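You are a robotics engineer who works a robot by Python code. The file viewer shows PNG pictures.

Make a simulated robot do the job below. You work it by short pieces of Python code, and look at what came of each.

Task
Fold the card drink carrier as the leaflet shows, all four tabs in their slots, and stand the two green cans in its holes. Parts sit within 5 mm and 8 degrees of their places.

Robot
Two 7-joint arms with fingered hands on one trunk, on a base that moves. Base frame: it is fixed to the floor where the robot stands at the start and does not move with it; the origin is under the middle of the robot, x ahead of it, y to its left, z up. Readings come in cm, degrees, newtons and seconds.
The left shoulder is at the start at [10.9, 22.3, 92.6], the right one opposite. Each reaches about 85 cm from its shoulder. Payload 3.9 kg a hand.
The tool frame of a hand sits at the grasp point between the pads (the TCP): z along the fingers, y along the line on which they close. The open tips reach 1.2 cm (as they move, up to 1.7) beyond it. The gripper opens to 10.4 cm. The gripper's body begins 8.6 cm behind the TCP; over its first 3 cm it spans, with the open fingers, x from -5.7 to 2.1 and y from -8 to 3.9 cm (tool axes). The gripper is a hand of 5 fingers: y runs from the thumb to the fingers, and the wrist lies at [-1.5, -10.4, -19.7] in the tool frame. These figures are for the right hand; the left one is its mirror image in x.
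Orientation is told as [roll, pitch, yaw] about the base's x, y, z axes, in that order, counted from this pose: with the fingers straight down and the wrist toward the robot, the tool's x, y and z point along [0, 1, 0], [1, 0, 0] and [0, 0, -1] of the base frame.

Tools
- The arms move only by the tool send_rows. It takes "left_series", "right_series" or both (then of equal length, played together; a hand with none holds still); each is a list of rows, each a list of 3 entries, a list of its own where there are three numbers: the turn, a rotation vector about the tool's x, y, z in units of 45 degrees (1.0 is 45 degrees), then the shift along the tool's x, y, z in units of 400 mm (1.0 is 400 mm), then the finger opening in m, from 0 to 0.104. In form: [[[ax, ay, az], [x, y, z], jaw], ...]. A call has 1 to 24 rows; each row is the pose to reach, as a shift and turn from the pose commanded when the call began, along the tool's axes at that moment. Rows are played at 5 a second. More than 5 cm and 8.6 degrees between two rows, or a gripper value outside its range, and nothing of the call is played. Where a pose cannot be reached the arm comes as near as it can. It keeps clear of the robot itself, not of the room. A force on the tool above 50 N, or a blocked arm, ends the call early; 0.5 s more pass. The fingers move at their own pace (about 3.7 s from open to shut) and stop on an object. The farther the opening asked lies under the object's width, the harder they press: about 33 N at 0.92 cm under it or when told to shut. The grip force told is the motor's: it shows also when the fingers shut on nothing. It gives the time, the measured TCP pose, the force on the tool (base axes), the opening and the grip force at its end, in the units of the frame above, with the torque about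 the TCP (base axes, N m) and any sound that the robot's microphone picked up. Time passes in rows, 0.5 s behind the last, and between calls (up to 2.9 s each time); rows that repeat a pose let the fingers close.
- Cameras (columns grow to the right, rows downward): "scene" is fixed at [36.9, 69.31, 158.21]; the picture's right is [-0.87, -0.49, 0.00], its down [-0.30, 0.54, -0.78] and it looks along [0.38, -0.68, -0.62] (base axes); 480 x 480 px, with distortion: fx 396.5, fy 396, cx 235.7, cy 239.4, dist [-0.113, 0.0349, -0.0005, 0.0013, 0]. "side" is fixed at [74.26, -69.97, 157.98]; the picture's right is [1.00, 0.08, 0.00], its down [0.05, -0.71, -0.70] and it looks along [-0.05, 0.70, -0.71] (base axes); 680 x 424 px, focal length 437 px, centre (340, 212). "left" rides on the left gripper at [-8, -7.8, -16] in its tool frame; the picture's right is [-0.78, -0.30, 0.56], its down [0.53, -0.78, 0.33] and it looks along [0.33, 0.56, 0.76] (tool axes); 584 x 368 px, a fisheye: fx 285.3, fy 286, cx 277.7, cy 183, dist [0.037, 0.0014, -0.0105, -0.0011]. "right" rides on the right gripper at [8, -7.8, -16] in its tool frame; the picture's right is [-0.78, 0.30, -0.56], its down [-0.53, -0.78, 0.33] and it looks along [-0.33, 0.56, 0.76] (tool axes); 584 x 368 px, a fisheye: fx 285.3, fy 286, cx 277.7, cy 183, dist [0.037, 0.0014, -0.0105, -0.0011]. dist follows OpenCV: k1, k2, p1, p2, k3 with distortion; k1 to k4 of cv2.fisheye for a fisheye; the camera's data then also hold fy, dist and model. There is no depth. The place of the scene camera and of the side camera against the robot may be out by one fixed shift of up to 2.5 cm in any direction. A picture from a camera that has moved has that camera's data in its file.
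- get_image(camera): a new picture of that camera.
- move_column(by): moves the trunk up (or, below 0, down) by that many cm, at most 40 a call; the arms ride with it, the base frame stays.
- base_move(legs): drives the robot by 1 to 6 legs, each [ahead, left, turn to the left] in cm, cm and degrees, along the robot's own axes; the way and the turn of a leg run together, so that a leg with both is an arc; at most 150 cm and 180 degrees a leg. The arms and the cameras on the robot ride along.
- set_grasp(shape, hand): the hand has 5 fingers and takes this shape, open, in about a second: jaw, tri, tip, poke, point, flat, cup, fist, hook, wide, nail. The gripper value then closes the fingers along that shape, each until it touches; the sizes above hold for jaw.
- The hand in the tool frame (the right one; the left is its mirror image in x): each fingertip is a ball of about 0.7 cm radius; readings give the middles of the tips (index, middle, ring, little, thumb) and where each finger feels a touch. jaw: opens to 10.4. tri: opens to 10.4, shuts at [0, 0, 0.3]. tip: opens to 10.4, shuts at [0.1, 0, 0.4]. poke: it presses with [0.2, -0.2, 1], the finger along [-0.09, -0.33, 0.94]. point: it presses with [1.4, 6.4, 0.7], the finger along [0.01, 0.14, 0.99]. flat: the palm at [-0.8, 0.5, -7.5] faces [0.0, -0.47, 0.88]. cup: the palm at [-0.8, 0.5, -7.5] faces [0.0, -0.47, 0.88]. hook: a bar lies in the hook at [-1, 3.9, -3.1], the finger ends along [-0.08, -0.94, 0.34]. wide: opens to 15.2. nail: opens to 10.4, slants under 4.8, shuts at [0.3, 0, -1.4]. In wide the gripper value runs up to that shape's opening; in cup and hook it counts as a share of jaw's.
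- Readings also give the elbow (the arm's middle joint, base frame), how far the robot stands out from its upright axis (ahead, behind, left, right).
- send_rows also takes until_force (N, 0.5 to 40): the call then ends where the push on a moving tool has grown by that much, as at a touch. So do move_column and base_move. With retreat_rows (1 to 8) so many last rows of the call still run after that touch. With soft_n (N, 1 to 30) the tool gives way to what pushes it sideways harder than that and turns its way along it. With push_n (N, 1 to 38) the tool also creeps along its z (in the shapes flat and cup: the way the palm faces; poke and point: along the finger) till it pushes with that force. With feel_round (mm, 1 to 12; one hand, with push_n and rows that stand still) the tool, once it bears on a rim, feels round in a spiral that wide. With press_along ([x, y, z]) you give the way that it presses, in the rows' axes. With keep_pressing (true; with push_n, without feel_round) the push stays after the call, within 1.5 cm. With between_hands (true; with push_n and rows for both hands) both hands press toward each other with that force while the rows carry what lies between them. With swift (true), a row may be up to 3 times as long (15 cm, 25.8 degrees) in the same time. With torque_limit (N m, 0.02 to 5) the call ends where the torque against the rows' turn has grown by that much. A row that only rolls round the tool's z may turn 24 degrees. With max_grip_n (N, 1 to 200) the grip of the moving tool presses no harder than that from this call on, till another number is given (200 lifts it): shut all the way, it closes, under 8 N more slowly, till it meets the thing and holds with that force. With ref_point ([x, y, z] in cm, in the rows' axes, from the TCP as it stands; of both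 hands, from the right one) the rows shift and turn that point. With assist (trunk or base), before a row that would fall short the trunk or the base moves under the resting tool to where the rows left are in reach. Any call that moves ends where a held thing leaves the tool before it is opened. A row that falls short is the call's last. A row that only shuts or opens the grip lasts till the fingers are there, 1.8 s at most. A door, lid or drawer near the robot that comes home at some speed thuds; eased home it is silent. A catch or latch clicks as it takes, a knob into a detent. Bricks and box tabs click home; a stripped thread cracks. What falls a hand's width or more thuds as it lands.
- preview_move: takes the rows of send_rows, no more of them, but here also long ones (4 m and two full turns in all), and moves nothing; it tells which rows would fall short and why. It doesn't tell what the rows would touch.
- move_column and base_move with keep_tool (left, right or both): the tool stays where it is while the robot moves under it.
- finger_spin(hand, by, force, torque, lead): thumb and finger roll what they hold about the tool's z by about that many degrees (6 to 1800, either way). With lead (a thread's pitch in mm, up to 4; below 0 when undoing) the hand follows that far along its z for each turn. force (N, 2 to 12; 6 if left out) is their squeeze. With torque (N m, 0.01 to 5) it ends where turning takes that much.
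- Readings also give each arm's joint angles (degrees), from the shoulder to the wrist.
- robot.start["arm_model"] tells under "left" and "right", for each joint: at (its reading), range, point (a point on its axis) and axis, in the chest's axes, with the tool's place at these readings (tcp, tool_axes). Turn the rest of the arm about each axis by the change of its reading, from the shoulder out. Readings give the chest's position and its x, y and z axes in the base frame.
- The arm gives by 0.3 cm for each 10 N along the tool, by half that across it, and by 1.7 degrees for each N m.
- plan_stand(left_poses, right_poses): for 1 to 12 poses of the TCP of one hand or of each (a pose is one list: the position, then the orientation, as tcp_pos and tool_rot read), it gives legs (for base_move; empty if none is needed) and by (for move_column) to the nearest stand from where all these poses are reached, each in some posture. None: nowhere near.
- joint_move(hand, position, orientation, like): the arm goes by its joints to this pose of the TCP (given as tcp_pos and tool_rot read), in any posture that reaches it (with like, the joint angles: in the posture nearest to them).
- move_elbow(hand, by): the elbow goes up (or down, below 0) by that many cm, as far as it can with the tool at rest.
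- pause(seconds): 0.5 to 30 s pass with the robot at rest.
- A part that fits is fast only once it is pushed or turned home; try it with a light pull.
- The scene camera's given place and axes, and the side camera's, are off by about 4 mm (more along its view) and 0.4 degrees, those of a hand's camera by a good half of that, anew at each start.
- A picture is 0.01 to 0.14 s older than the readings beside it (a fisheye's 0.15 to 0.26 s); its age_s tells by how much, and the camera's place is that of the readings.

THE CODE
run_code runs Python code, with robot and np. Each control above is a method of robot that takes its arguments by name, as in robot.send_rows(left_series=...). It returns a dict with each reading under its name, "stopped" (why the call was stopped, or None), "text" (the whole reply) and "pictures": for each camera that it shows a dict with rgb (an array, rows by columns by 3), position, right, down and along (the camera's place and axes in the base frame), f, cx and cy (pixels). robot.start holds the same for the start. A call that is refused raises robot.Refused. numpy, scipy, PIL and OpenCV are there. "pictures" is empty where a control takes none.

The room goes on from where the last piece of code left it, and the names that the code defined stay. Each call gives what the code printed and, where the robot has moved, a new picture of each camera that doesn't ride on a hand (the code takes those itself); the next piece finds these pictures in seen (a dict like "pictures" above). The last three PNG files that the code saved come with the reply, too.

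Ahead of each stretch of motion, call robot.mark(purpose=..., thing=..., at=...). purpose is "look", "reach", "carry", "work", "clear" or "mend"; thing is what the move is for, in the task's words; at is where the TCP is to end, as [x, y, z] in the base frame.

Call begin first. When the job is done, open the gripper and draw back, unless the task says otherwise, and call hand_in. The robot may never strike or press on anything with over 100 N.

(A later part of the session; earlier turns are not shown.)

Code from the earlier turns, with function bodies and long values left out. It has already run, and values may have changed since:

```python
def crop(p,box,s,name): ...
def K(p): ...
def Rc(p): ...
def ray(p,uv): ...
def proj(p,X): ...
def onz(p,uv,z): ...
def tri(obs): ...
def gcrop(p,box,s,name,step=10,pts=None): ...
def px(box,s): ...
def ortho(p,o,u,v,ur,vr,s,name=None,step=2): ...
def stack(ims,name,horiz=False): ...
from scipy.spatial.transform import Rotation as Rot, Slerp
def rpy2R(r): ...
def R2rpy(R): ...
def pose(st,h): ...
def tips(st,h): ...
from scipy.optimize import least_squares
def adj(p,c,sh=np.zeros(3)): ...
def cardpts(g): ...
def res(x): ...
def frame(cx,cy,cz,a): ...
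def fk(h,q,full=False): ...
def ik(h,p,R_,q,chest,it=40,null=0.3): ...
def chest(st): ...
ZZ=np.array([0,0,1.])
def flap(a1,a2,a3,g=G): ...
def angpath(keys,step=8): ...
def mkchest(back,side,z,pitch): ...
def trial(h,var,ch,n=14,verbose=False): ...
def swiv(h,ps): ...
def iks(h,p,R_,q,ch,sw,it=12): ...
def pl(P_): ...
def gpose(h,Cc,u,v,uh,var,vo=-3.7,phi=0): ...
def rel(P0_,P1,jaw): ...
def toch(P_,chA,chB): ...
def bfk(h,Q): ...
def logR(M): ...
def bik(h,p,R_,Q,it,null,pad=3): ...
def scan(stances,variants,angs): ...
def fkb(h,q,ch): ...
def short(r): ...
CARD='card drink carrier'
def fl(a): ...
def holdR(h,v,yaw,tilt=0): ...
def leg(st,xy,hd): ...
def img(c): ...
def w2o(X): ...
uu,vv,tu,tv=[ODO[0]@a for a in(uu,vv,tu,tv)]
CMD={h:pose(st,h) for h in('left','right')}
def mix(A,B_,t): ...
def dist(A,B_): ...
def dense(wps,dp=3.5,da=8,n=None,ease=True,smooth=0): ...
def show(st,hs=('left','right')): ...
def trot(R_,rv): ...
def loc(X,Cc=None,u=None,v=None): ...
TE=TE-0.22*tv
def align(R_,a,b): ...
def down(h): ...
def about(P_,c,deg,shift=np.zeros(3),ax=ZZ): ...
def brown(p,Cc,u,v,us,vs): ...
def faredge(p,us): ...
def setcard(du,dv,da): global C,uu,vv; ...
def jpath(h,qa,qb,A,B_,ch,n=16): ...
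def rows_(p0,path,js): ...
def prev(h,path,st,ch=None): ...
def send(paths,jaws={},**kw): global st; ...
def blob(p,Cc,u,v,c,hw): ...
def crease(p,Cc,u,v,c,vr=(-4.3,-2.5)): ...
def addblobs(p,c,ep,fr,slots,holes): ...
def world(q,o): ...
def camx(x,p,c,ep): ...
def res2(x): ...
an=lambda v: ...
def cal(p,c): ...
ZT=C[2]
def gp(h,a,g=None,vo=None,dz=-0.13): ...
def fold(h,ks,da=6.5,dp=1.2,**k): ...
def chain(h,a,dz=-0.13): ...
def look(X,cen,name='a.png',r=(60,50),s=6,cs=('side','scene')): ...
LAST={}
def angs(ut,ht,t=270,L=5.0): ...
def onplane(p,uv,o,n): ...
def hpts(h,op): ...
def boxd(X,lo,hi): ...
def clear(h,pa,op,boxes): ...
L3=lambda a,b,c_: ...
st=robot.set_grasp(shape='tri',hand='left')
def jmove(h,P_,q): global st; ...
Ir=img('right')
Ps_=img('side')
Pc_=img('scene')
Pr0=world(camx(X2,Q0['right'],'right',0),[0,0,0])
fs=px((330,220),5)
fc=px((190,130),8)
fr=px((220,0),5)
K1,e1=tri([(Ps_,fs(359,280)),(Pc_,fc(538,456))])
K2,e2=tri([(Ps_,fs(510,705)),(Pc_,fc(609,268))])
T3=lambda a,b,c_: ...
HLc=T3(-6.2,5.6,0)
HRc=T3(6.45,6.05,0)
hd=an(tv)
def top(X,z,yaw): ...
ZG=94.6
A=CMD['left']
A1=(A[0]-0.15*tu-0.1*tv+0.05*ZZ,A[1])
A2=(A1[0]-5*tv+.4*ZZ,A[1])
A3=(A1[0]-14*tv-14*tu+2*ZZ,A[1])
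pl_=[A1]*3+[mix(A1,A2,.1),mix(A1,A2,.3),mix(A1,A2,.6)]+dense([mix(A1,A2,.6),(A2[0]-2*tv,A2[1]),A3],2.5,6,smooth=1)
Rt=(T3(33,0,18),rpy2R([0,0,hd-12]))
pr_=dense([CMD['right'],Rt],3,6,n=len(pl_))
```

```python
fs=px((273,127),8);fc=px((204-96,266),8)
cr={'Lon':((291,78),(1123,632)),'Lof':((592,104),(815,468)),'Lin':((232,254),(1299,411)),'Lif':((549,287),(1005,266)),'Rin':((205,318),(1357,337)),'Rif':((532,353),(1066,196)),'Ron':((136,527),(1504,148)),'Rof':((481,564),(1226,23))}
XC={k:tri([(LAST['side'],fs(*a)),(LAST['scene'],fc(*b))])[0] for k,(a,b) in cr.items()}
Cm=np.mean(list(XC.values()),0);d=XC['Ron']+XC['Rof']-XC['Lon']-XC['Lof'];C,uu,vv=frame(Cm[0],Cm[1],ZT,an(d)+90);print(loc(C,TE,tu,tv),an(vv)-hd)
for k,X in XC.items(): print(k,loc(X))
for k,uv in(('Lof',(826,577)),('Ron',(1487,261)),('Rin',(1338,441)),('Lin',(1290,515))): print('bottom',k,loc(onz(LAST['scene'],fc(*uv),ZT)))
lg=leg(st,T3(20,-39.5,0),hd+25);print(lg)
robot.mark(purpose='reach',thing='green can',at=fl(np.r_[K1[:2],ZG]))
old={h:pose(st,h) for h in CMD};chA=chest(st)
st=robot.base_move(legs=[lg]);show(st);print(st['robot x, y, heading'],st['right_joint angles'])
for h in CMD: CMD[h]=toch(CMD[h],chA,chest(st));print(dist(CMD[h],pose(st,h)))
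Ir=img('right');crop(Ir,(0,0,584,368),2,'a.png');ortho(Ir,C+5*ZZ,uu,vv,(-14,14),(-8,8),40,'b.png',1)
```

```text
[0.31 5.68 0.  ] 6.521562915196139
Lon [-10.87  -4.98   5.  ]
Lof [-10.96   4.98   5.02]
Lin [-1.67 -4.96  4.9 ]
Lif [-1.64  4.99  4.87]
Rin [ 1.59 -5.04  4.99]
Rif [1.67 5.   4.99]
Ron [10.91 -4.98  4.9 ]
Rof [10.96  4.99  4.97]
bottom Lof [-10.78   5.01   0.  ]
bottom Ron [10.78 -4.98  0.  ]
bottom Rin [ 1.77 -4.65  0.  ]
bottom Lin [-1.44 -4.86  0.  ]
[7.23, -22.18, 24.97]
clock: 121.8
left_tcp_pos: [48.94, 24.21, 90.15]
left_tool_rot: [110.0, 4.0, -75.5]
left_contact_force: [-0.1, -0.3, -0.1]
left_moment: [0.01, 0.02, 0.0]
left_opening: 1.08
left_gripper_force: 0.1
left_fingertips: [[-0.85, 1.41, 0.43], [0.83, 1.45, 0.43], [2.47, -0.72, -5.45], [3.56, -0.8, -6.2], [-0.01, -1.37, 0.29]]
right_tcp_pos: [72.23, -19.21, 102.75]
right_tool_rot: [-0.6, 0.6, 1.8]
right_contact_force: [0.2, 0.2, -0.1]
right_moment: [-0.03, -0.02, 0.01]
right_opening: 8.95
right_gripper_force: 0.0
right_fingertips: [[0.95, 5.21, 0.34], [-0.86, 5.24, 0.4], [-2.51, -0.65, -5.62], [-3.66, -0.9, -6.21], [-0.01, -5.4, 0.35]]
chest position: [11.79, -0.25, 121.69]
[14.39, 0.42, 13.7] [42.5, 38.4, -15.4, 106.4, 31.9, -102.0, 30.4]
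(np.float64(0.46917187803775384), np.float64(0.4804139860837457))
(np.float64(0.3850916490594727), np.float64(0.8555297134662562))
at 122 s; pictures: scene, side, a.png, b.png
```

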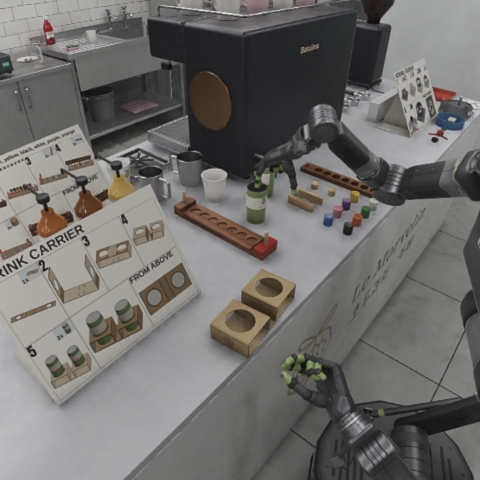

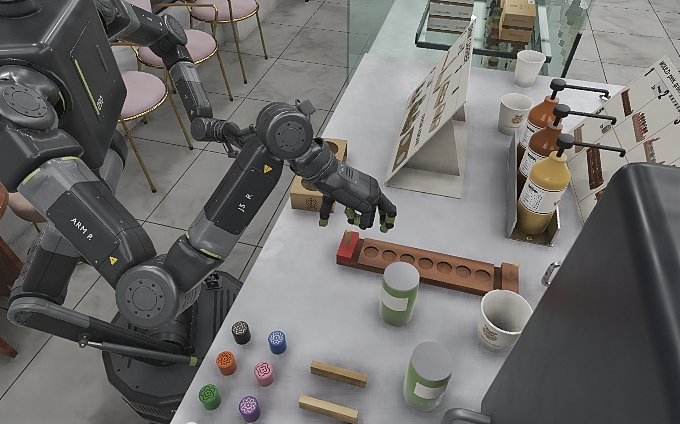

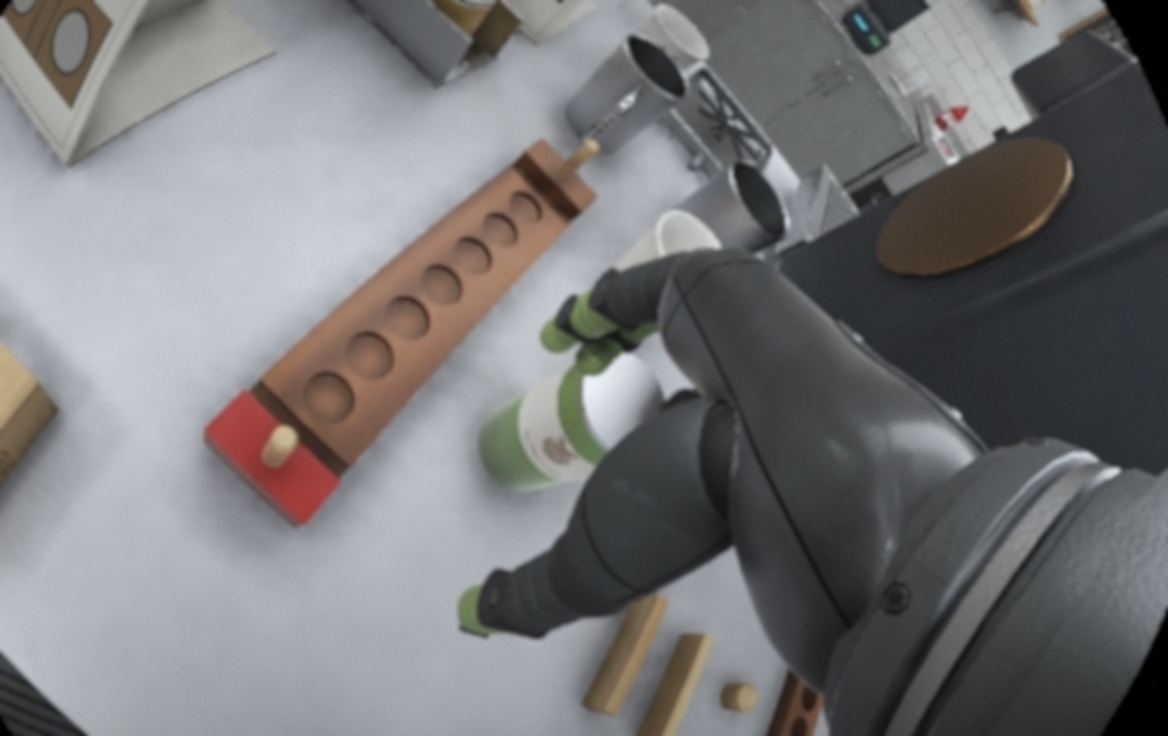

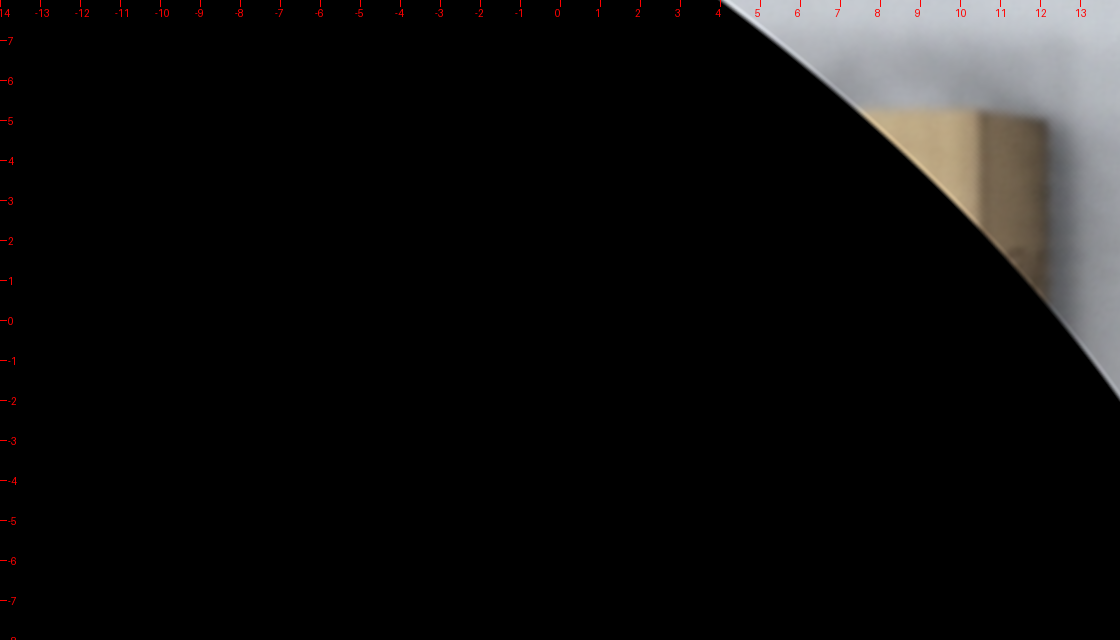

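```python
def circ(X,z,r,n=36): 
    t=np.linspace(0,2*np.pi,n,endpoint=False);return np.c_[X[0]+r*np.cos(t),X[1]+r*np.sin(t),np.full(n,z)]
ZB=ZT-.25
gcrop(Ir,(220,150,350,260),9,'a.png',pts=proj(Ir,np.r_[circ(K1,96.85,3.07),circ(K1,ZB+.15,3.07)]))
look(tips(st,'right')[[0,1,4]],pose(st,'right')[0],'b.png',r=(45,30),s=8)
```

```text
side (310, 190, 400, 250)
scene (228, 156, 318, 216)
at 122 s; pictures: a.png, b.png
```

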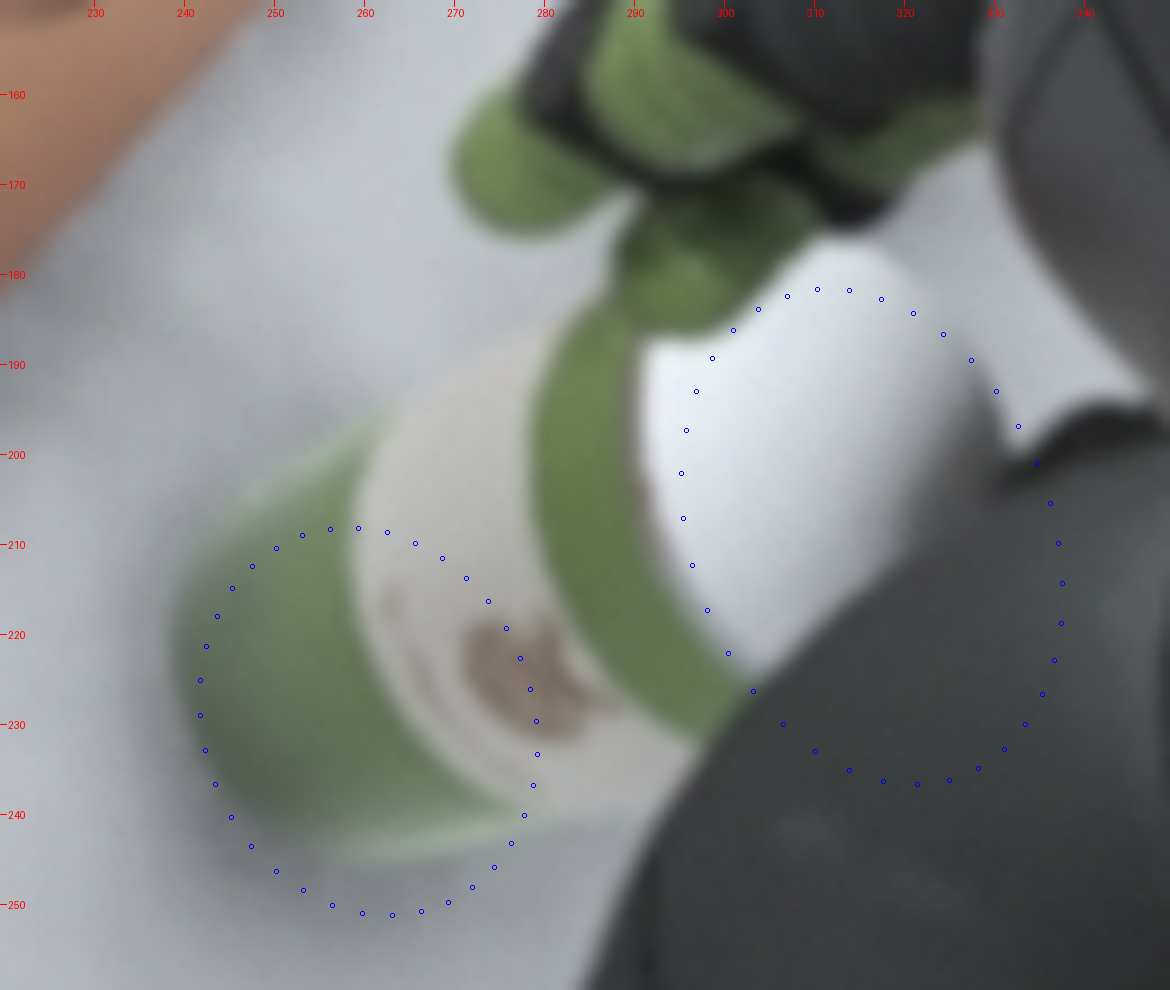

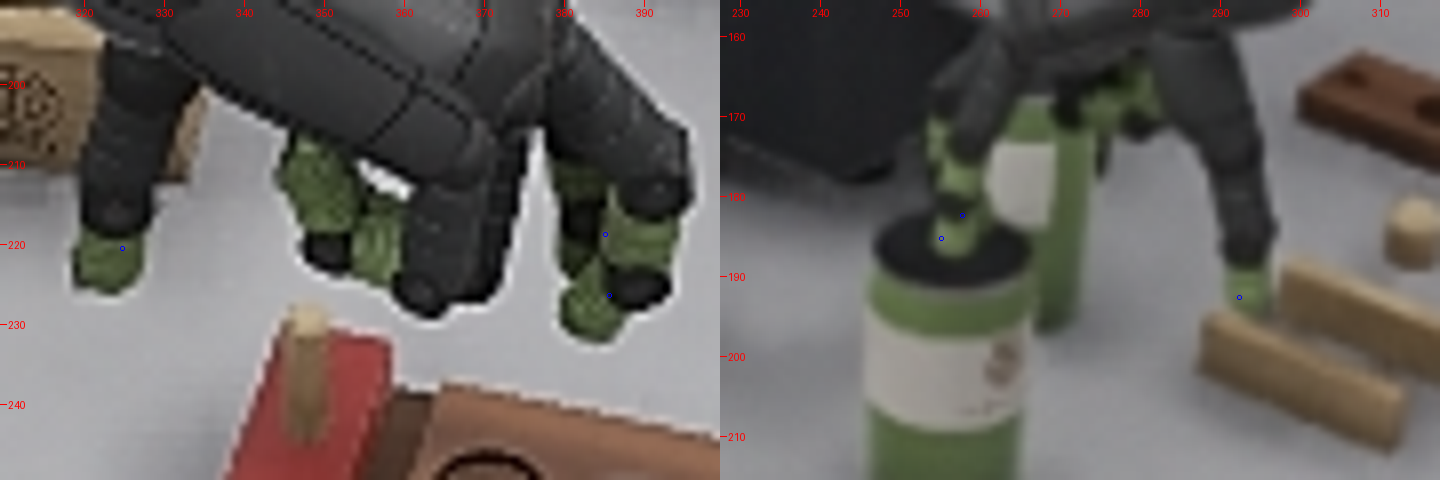

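```python
def fitc(p,uvs,z,r=None):
    X=onz(p,np.array(uvs,float),z)[:,:2]
    s=least_squares(lambda a:np.linalg.norm(X-a[:2],axis=1)-(a[2] if r is None else r),np.r_[X.mean(0),3]);return s.x,s.fun
print(fitc(Ir,[(290.7,192),(292,205),(297.5,218),(312,176),(322,181),(329.5,192)],96.85))
k,_=fitc(Ir,[(290.7,192),(292,205),(297.5,218),(312,176),(322,181),(329.5,192)],96.85,3.05);print(k,_,k[:2]-K1[:2])
D=np.r_[k[:2]-K1[:2],0];K1b=K1+D;K2b=K2+D+[.1,.05,0]
CMD['right']=mix(CMD['right'],pose(st,'right'),.5)
Hv=top(K1b,99.6,15)
robot.mark(purpose='reach',thing='green can',at=fl(np.r_[K1b[:2],ZG]))
pa=dense([CMD['right'],top(K1b,101.5,15),Hv],2,6,smooth=1);print(short(prev('right',pa,st)))
send({'right':pa},{'right':8.4});show(st,['right']);print(Hv[0])
Ir=img('right');gcrop(Ir,(150,140,330,300),7,'a.png',pts=proj(Ir,np.r_[circ(K1b,96.85,3.05),circ(K1b,ZB+.15,3.07)]))
```

```text
(array([ 80.99, -25.34,   3.09]), array([ 0.02, -0.03,  0.02, -0.04,  0.07, -0.03]))
[ 81.01 -25.3    3.  ] [ 0.02 -0.01  0.06 -0.05  0.08  0.01] [0.4  0.82]
every row is in reach
clock: 123.8
right_tcp_pos: [80.97, -25.26, 99.38]
right_tool_rot: [-0.5, 0.1, 3.5]
right_contact_force: [1.1, 0.3, 0.9]
right_moment: [0.03, -0.01, 0.01]
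right_opening: 8.4
right_gripper_force: 0.0
right_fingertips: [[0.98, 4.93, 0.48], [-0.88, 4.92, 0.43], [-2.53, -0.71, -5.46], [-3.58, -0.9, -6.17], [0.05, -5.03, 0.28]]
right joints allow a turn about the tool's z of: [110.0, -80.0]
chest position: [11.74, -0.21, 121.69]
[ 81.01 -25.3   99.6 ]
at 124 s; pictures: scene, side, a.png
```

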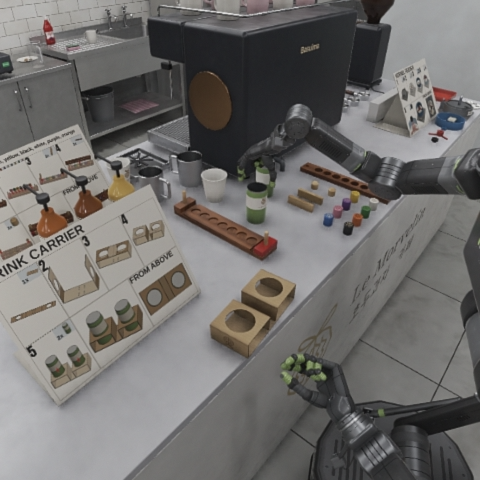

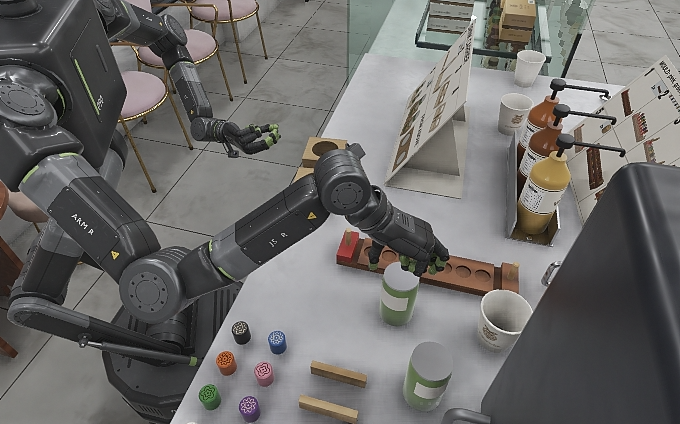

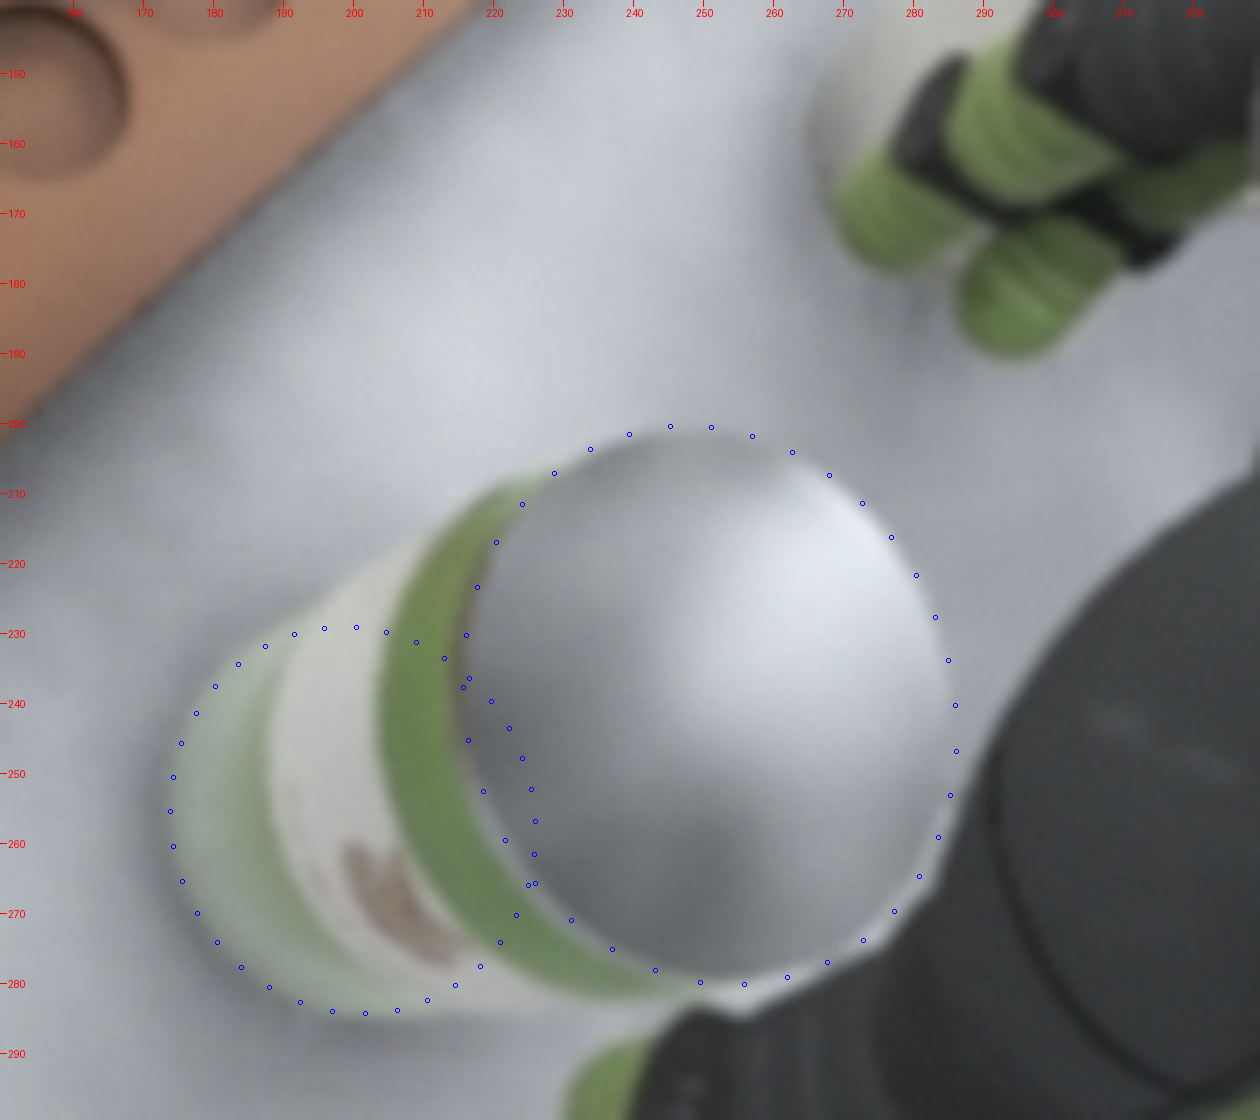

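```python
pp=np.array([72.23,-19.21,102.75])-[.3,.4,0];RR=rpy2R([-0.6,0.6,1.8])
for uv,x in(((362.5,225.7),-4.8),((368.5,224),-3.4)): print(RR.T@(onplane(LAST['side'],uv,pp+x*RR[:,0],RR[:,0])-pp))
ZG=95.4;G1=top(K1b,ZG,15)
pa=dense([CMD['right'],G1],1.2,6);n=len(pa)
send({'right':pa+[G1]*2},{'right':list(np.linspace(8.4,7.4,n))+[4.8,4.8]},max_grip_n=22);show(st,['right'])
Ir=img('right');gcrop(Ir,(150,140,380,320),6,'a.png',pts=proj(Ir,np.r_[circ(K1b,96.85,3.03),circ(K1b,ZB+.15,3.07)]))
```

```text
[-4.8   1.31 -4.18]
[-3.4   2.34 -3.15]
clock: 126.7
right_tcp_pos: [80.96, -25.16, 95.36]
right_tool_rot: [-0.4, 0.3, 3.4]
right_contact_force: [0.3, 0.3, -0.3]
right_mean force: [-1.11, -0.16, 0.04]
right_moment: [-0.01, -0.02, 0.01]
right_opening: 5.32
right_gripper_force: 19.8
right_fingertips: [[0.86, 3.54, 0.36], [-0.86, 3.71, 0.44], [-2.54, -0.7, -6.33], [-3.62, -0.62, -6.78], [-0.05, -3.53, 0.38]]
right_touch: [[0.75, 3.11, 0.4], [-0.82, 3.17, 0.41], -, -, [-0.09, -3.05, 0.33]]
right joints allow a turn about the tool's z of: [110.0, -80.0]
chest position: [11.74, -0.2, 121.69]
at 127 s; pictures: scene, side, a.png
```

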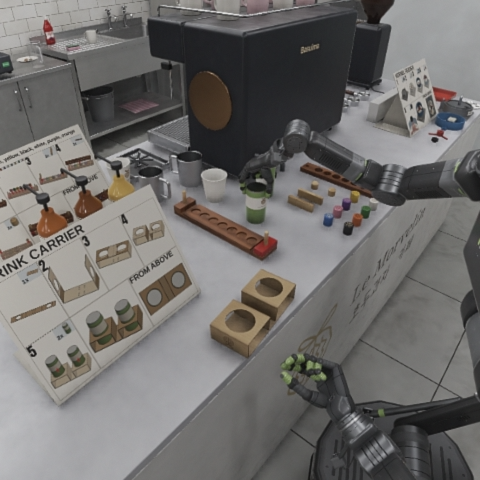

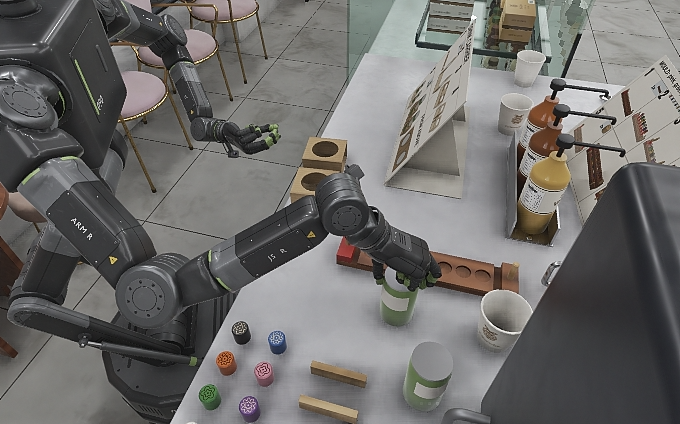

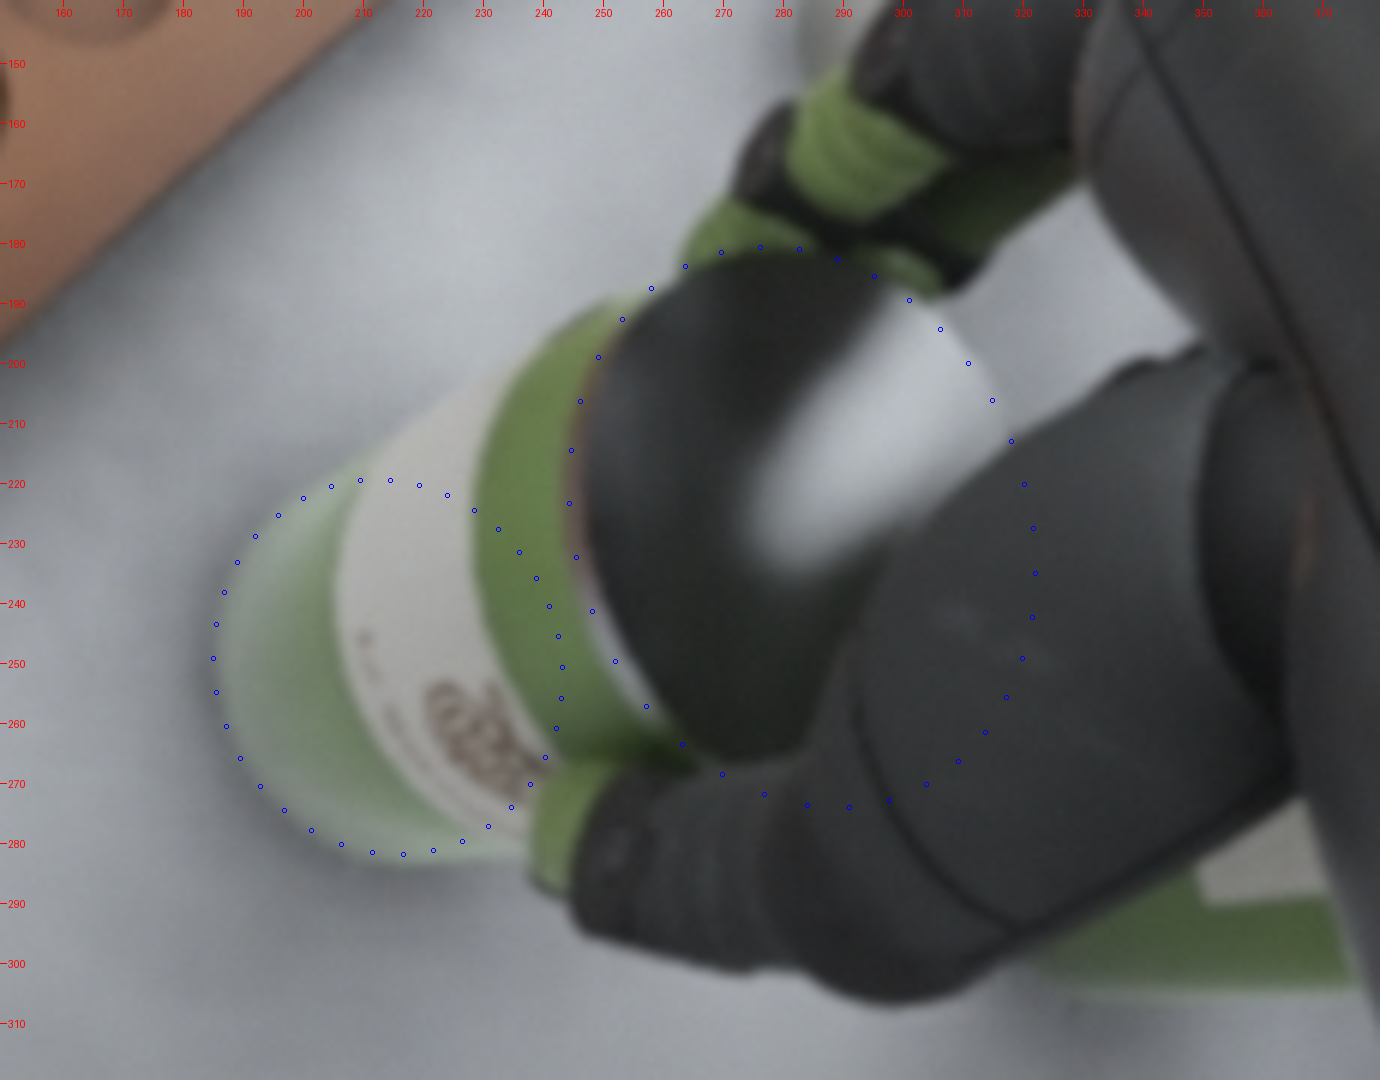

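```python
D2=np.array([.35,.45,0]);Cw=C.copy();C=C+D2
HL_=C-6.25*uu;ZH=ZG+5.25
dirv=(K1b-HL_)*[1,1,0];dirv/=np.linalg.norm(dirv)
Hv=top(HL_+2.5*dirv,ZH+2.5,40)
pa=dense([CMD['right'],top(K1b,ZG+11,17),top(HL_+16*dirv,ZG+11,32),Hv],2.6,6,smooth=2);print(len(pa))
r=short(prev('right',pa[1::2]+[top(HL_,ZG,40)],st));print(r)
if r.startswith('every'):
    robot.mark(purpose='carry',thing='green can',at=fl(np.r_[HL_[:2],ZG+.25]))
    send({'right':pa});show(st,['right']);print(Hv[0],st['right_joint angles'])
    Ir=img('right');pr=pose(st,'right');cb=pr[0]+pr[1]@[0,0,ZG-ZB-.15]
    gcrop(Ir,(100,140,330,340),6,'a.png',pts=proj(Ir,np.r_[circ(cb,cb[2],3.07),circ(HL_,ZT+5,3.37)]));ortho(Ir,C+5*ZZ,uu,vv,(-14,14),(-8,8),45,'b.png',1)
```

```text
22
every row is in reach
clock: 132.3
right_tcp_pos: [64.42, 15.26, 102.77]
right_tool_rot: [-0.2, 0.7, 28.6]
right_contact_force: [0.0, 0.2, -4.2]
right_moment: [-0.02, 0.01, -0.02]
right_opening: 5.27
right_gripper_force: 18.4
right_fingertips: [[0.86, 3.54, 0.36], [-0.88, 3.59, 0.42], [-2.51, -0.43, -6.67], [-3.68, -0.49, -7.02], [-0.05, -3.53, 0.38]]
right_touch: [[0.86, 3.07, 0.43], [-0.78, 3.25, 0.42], -, -, [-0.11, -3.12, 0.27]]
right joints allow a turn about the tool's z of: [110.0, -120.0]
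chest position: [11.87, -0.02, 121.71]
[ 64.33  15.26 103.15] [67.1, 10.7, -57.2, 93.6, 36.2, -94.1, 47.1]
at 132 s; pictures: scene, side, a.png, b.png
```

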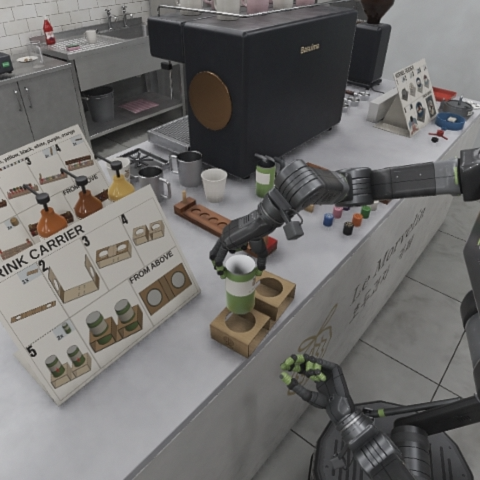

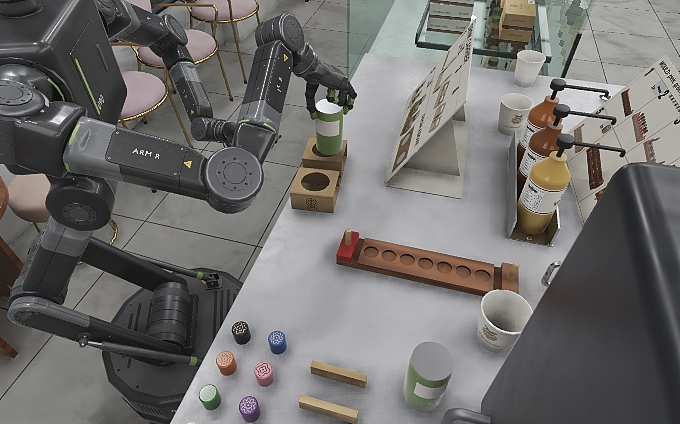

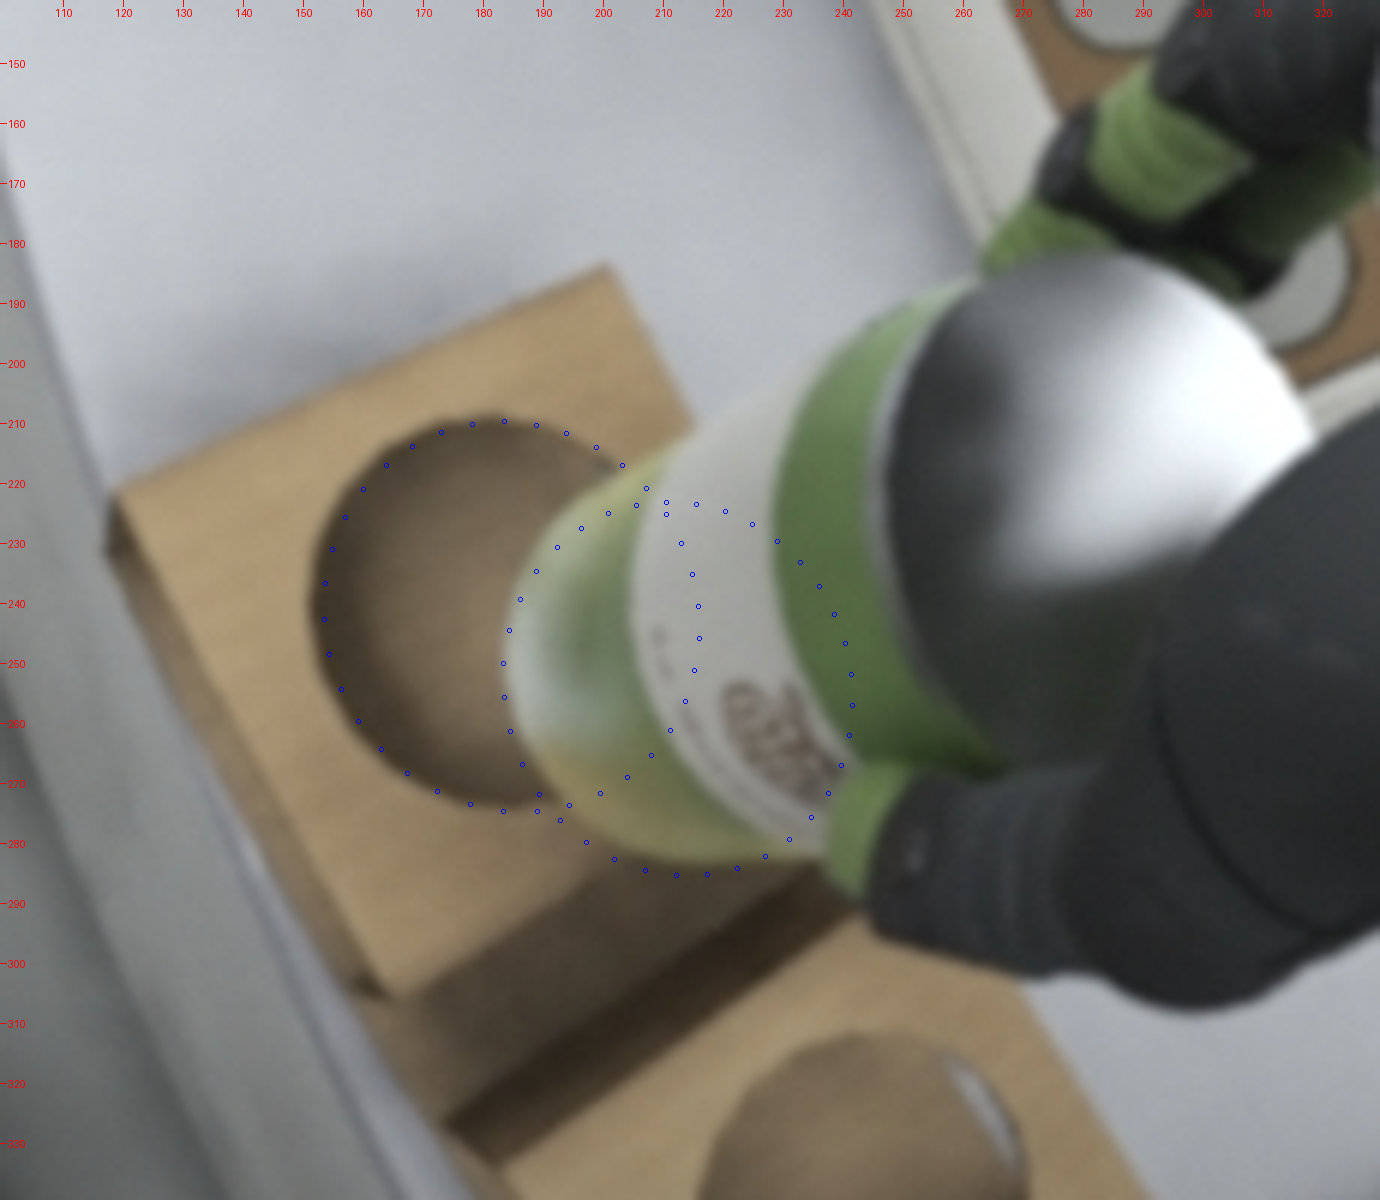

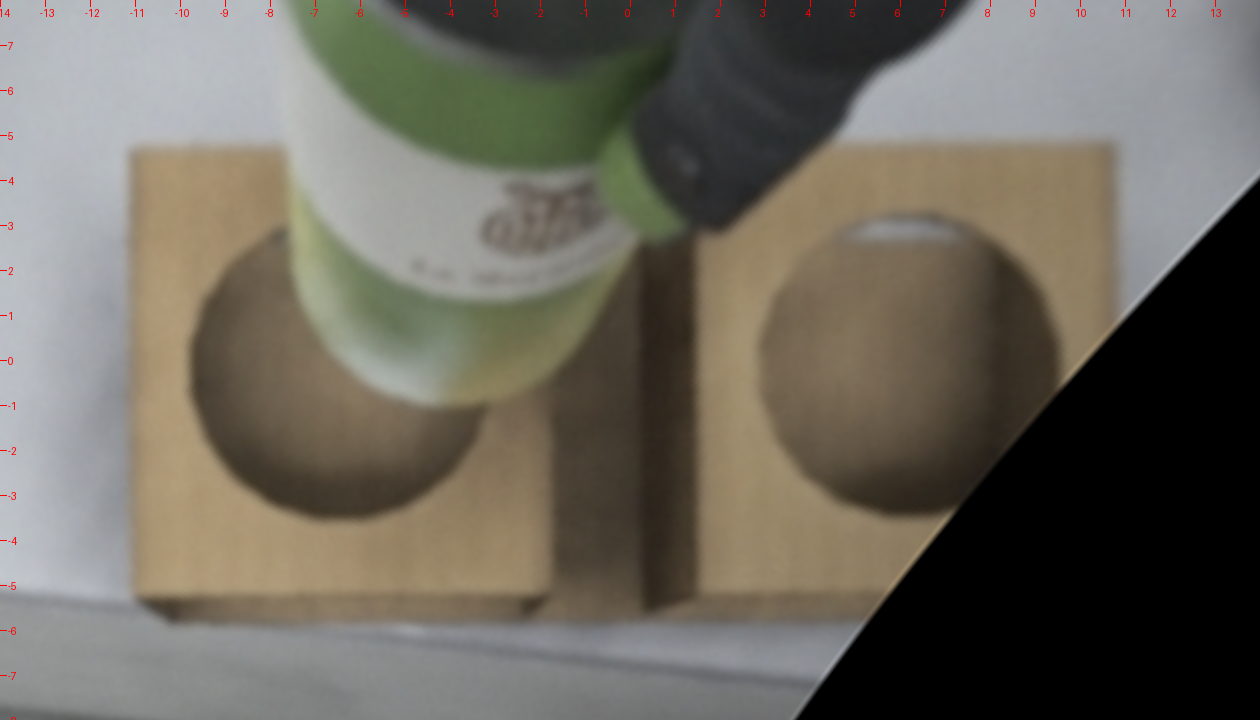

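```python
FOOT=[(183.3,249),(185.5,237),(191,228),(186.3,265),(192.5,274),(203,281)]
k,e=fitc(Ir,FOOT,cb[2]);print(k,e);k,e=fitc(Ir,FOOT,cb[2],3.15);print(k,e,cb)
HL_=C-6.42*uu-0.2*vv;dl=np.r_[HL_[:2]-k[:2],0];print(dl)
A=CMD['right'];A2=(A[0]+dl-1.55*ZZ,A[1])
send({'right':dense([A,(A[0]+.85*dl-.7*ZZ,A[1]),A2],.9,5)});show(st,['right'])
Ir=img('right');pr=pose(st,'right');zb=pr[0][2]-(ZG-ZB-.15);k,e=fitc(Ir,FOOT,zb,3.15);print(loc(np.r_[k[:2],zb]))
gcrop(Ir,(130,170,290,330),7,'a.png',pts=np.r_[FOOT,proj(Ir,circ(HL_,ZT+5,3.37))]);ortho(Ir,C+5*ZZ,uu,vv,(-14,14),(-8,8),45,'b.png',1)
look(None,HL_+6*ZZ,'c.png',r=(30,28),s=11)
```

```text
[64.57 15.36  3.2 ] [-0.03 -0.    0.01  0.02  0.02 -0.02]
[64.52 15.38  3.  ] [-0.04 -0.    0.03  0.01  0.02 -0.  ] [64.33 15.17 92.46]
[-1.33  2.37  0.  ]
clock: 134.1
right_tcp_pos: [62.8, 17.65, 101.25]
right_tool_rot: [-0.2, 0.7, 28.6]
right_contact_force: [0.2, 0.6, -3.3]
right_moment: [-0.01, -0.01, -0.02]
right_opening: 5.27
right_gripper_force: 18.2
right_fingertips: [[0.86, 3.54, 0.36], [-0.88, 3.59, 0.42], [-2.51, -0.43, -6.67], [-3.68, -0.49, -7.02], [0.02, -3.57, 0.34]]
right_touch: [[0.72, 3.09, 0.39], [-0.79, 3.12, 0.42], -, -, [-0.12, -3.16, 0.27]]
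right joints allow a turn about the tool's z of: [100.0, -120.0]
chest position: [11.86, -0.0, 121.71]
[-6.32 -0.54  5.75]
side (295, 115, 355, 171)
scene (208, 290, 268, 346)
at 134 s; pictures: scene, side, a.png, b.png, c.png
```

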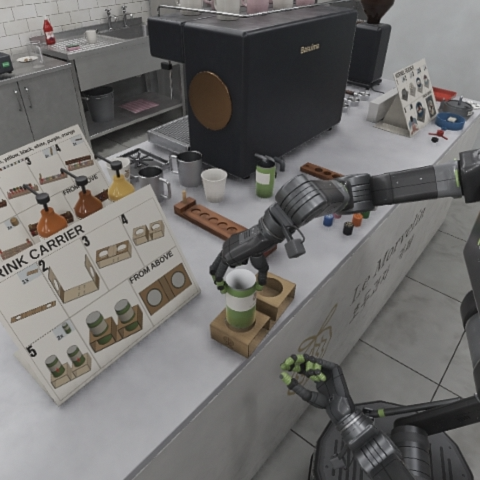

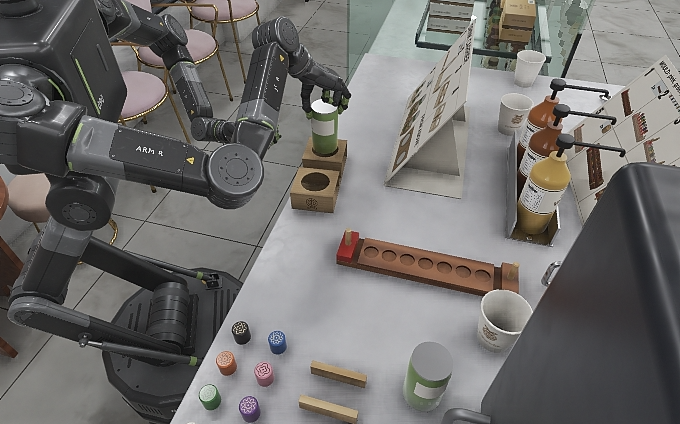

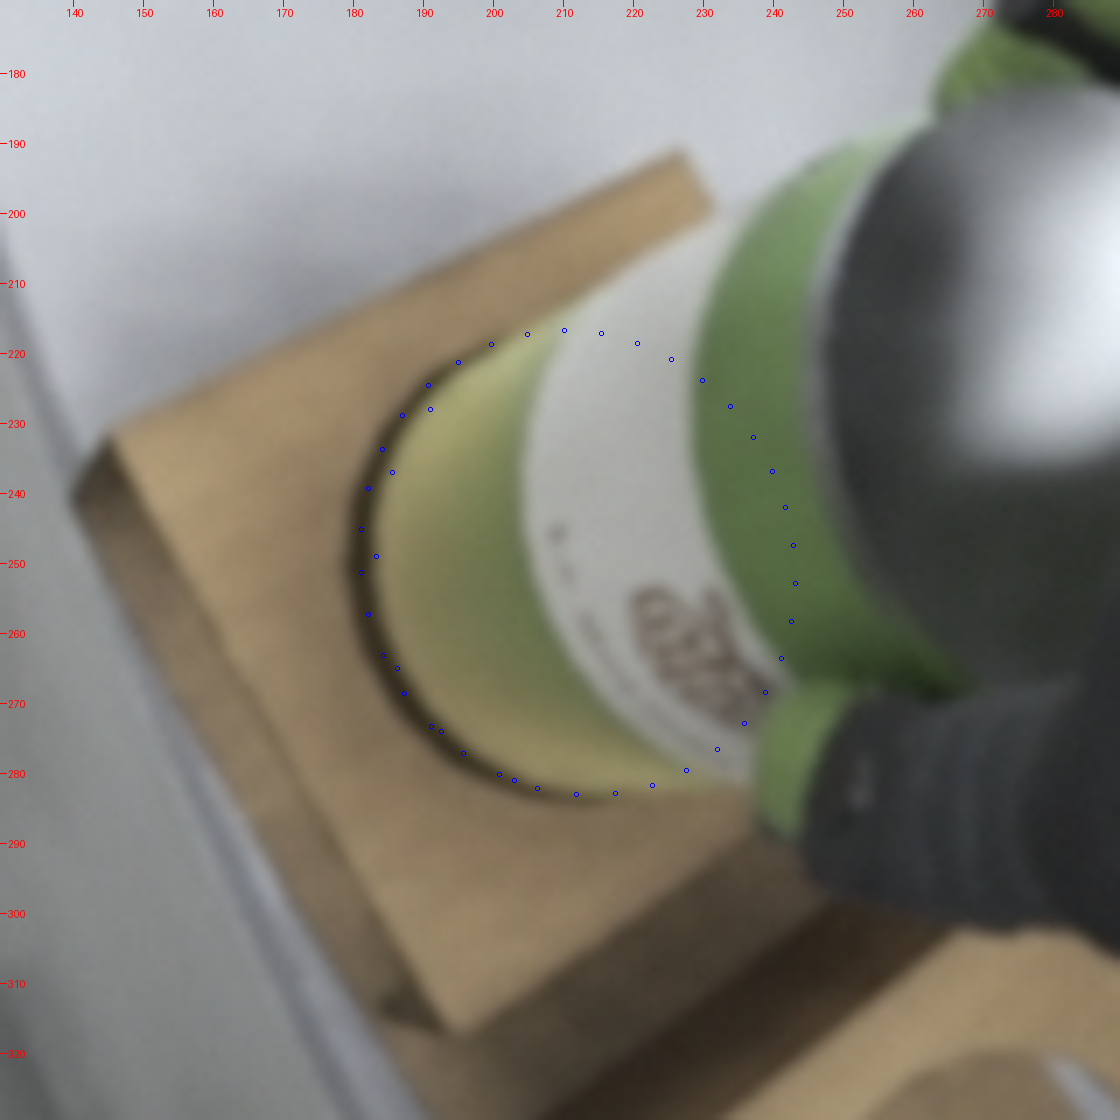

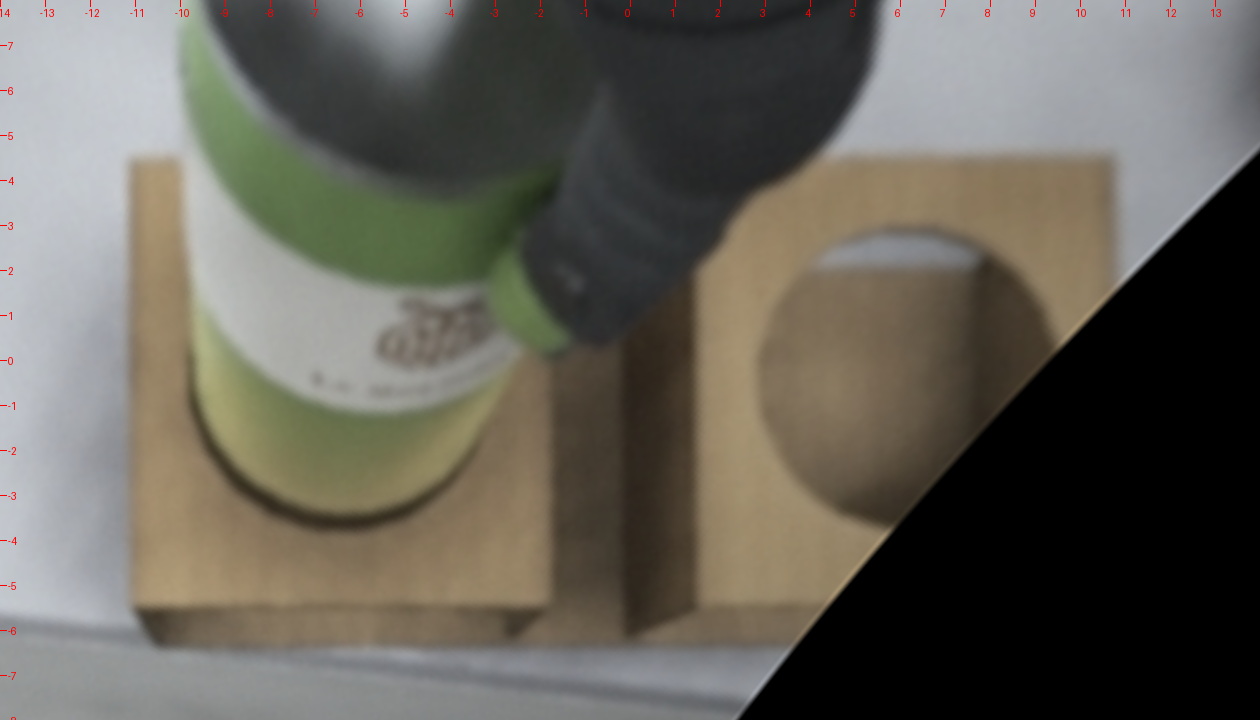

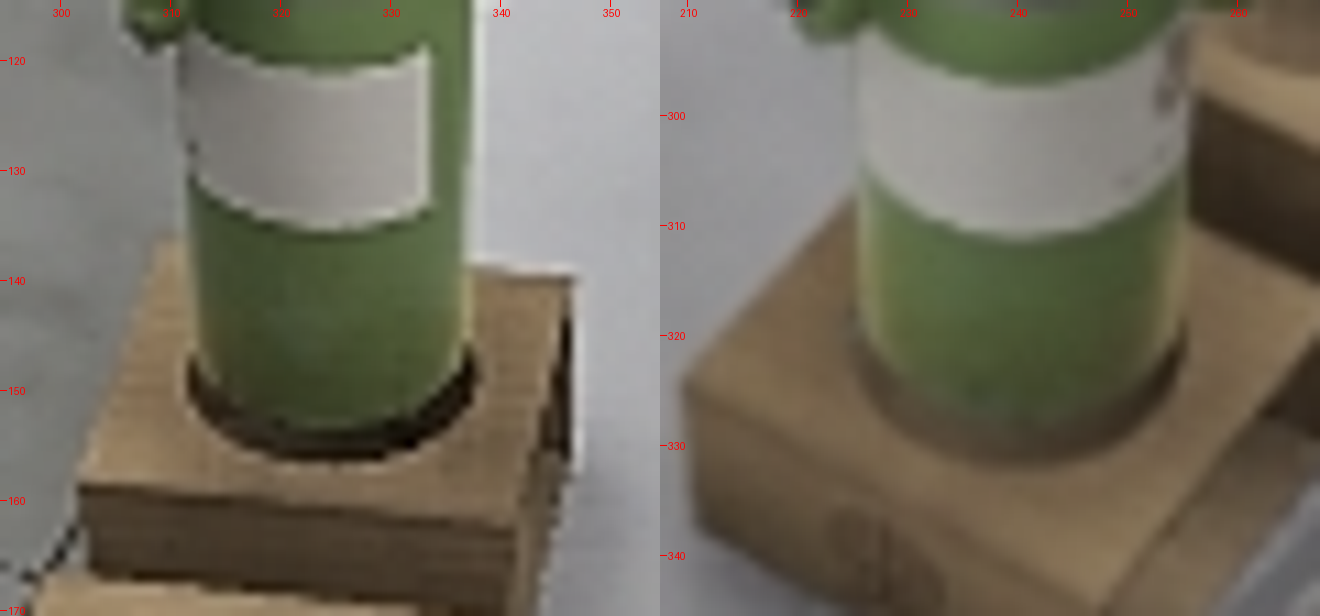

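```python
A=CMD['right'];o=A[0]-0.07*uu+0.07*vv;R_=trot(A[1],[-0.3,0,0])
w=[A,(o-1.8*ZZ,R_),(o-4.0*ZZ+2.2*vv,R_),(o-4.7*ZZ+1.9*vv,R_)]
pa=dense(w,.5,5,ease=False)+[(o-z*ZZ+1.9*vv,R_) for z in np.arange(4.9,6.5,.2)];print(len(pa))
robot.mark(purpose='carry',thing='green can',at=fl(o-5.7*ZZ+1.9*vv))
send({'right':pa},until_force=4.5);show(st,['right'])
Ir=img('right');ortho(Ir,C+5*ZZ,uu,vv,(-14,14),(-8,8),45,'b.png',1)
look(None,C+5*ZZ+vv,'c.png',r=(48,48),s=8)
```

```text
20
STOPPED stopped in row 20 (right hand): the force on the tool changed by as much as was asked; the commanded pose now lies on the row's line, as far along as the tool got
clock: 138.6
right_tcp_pos: [64.93, 17.64, 95.58]
right_tool_rot: [-0.3, 0.2, 28.6]
right_contact_force: [-0.2, 0.1, -1.8]
right_moment: [0.01, -0.04, -0.01]
right_opening: 5.27
right_gripper_force: 18.2
right_fingertips: [[0.86, 3.54, 0.36], [-0.88, 3.59, 0.42], [-2.51, -0.43, -6.67], [-3.68, -0.49, -7.02], [0.02, -3.57, 0.34]]
right_touch: [[0.78, 2.98, 0.42], [-0.73, 3.27, 0.41], -, -, [-0.06, -3.12, 0.31]]
right joints allow a turn about the tool's z of: [60.0, -110.0]
chest position: [11.84, -0.0, 121.71]
stopped in row 20 (right hand): the force on the tool changed by as much as was asked; the commanded pose now lies on the row's line, as far along as the tool got
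side (277, 115, 373, 211)
scene (201, 253, 297, 349)
at 139 s; pictures: scene, side, b.png, c.png
```

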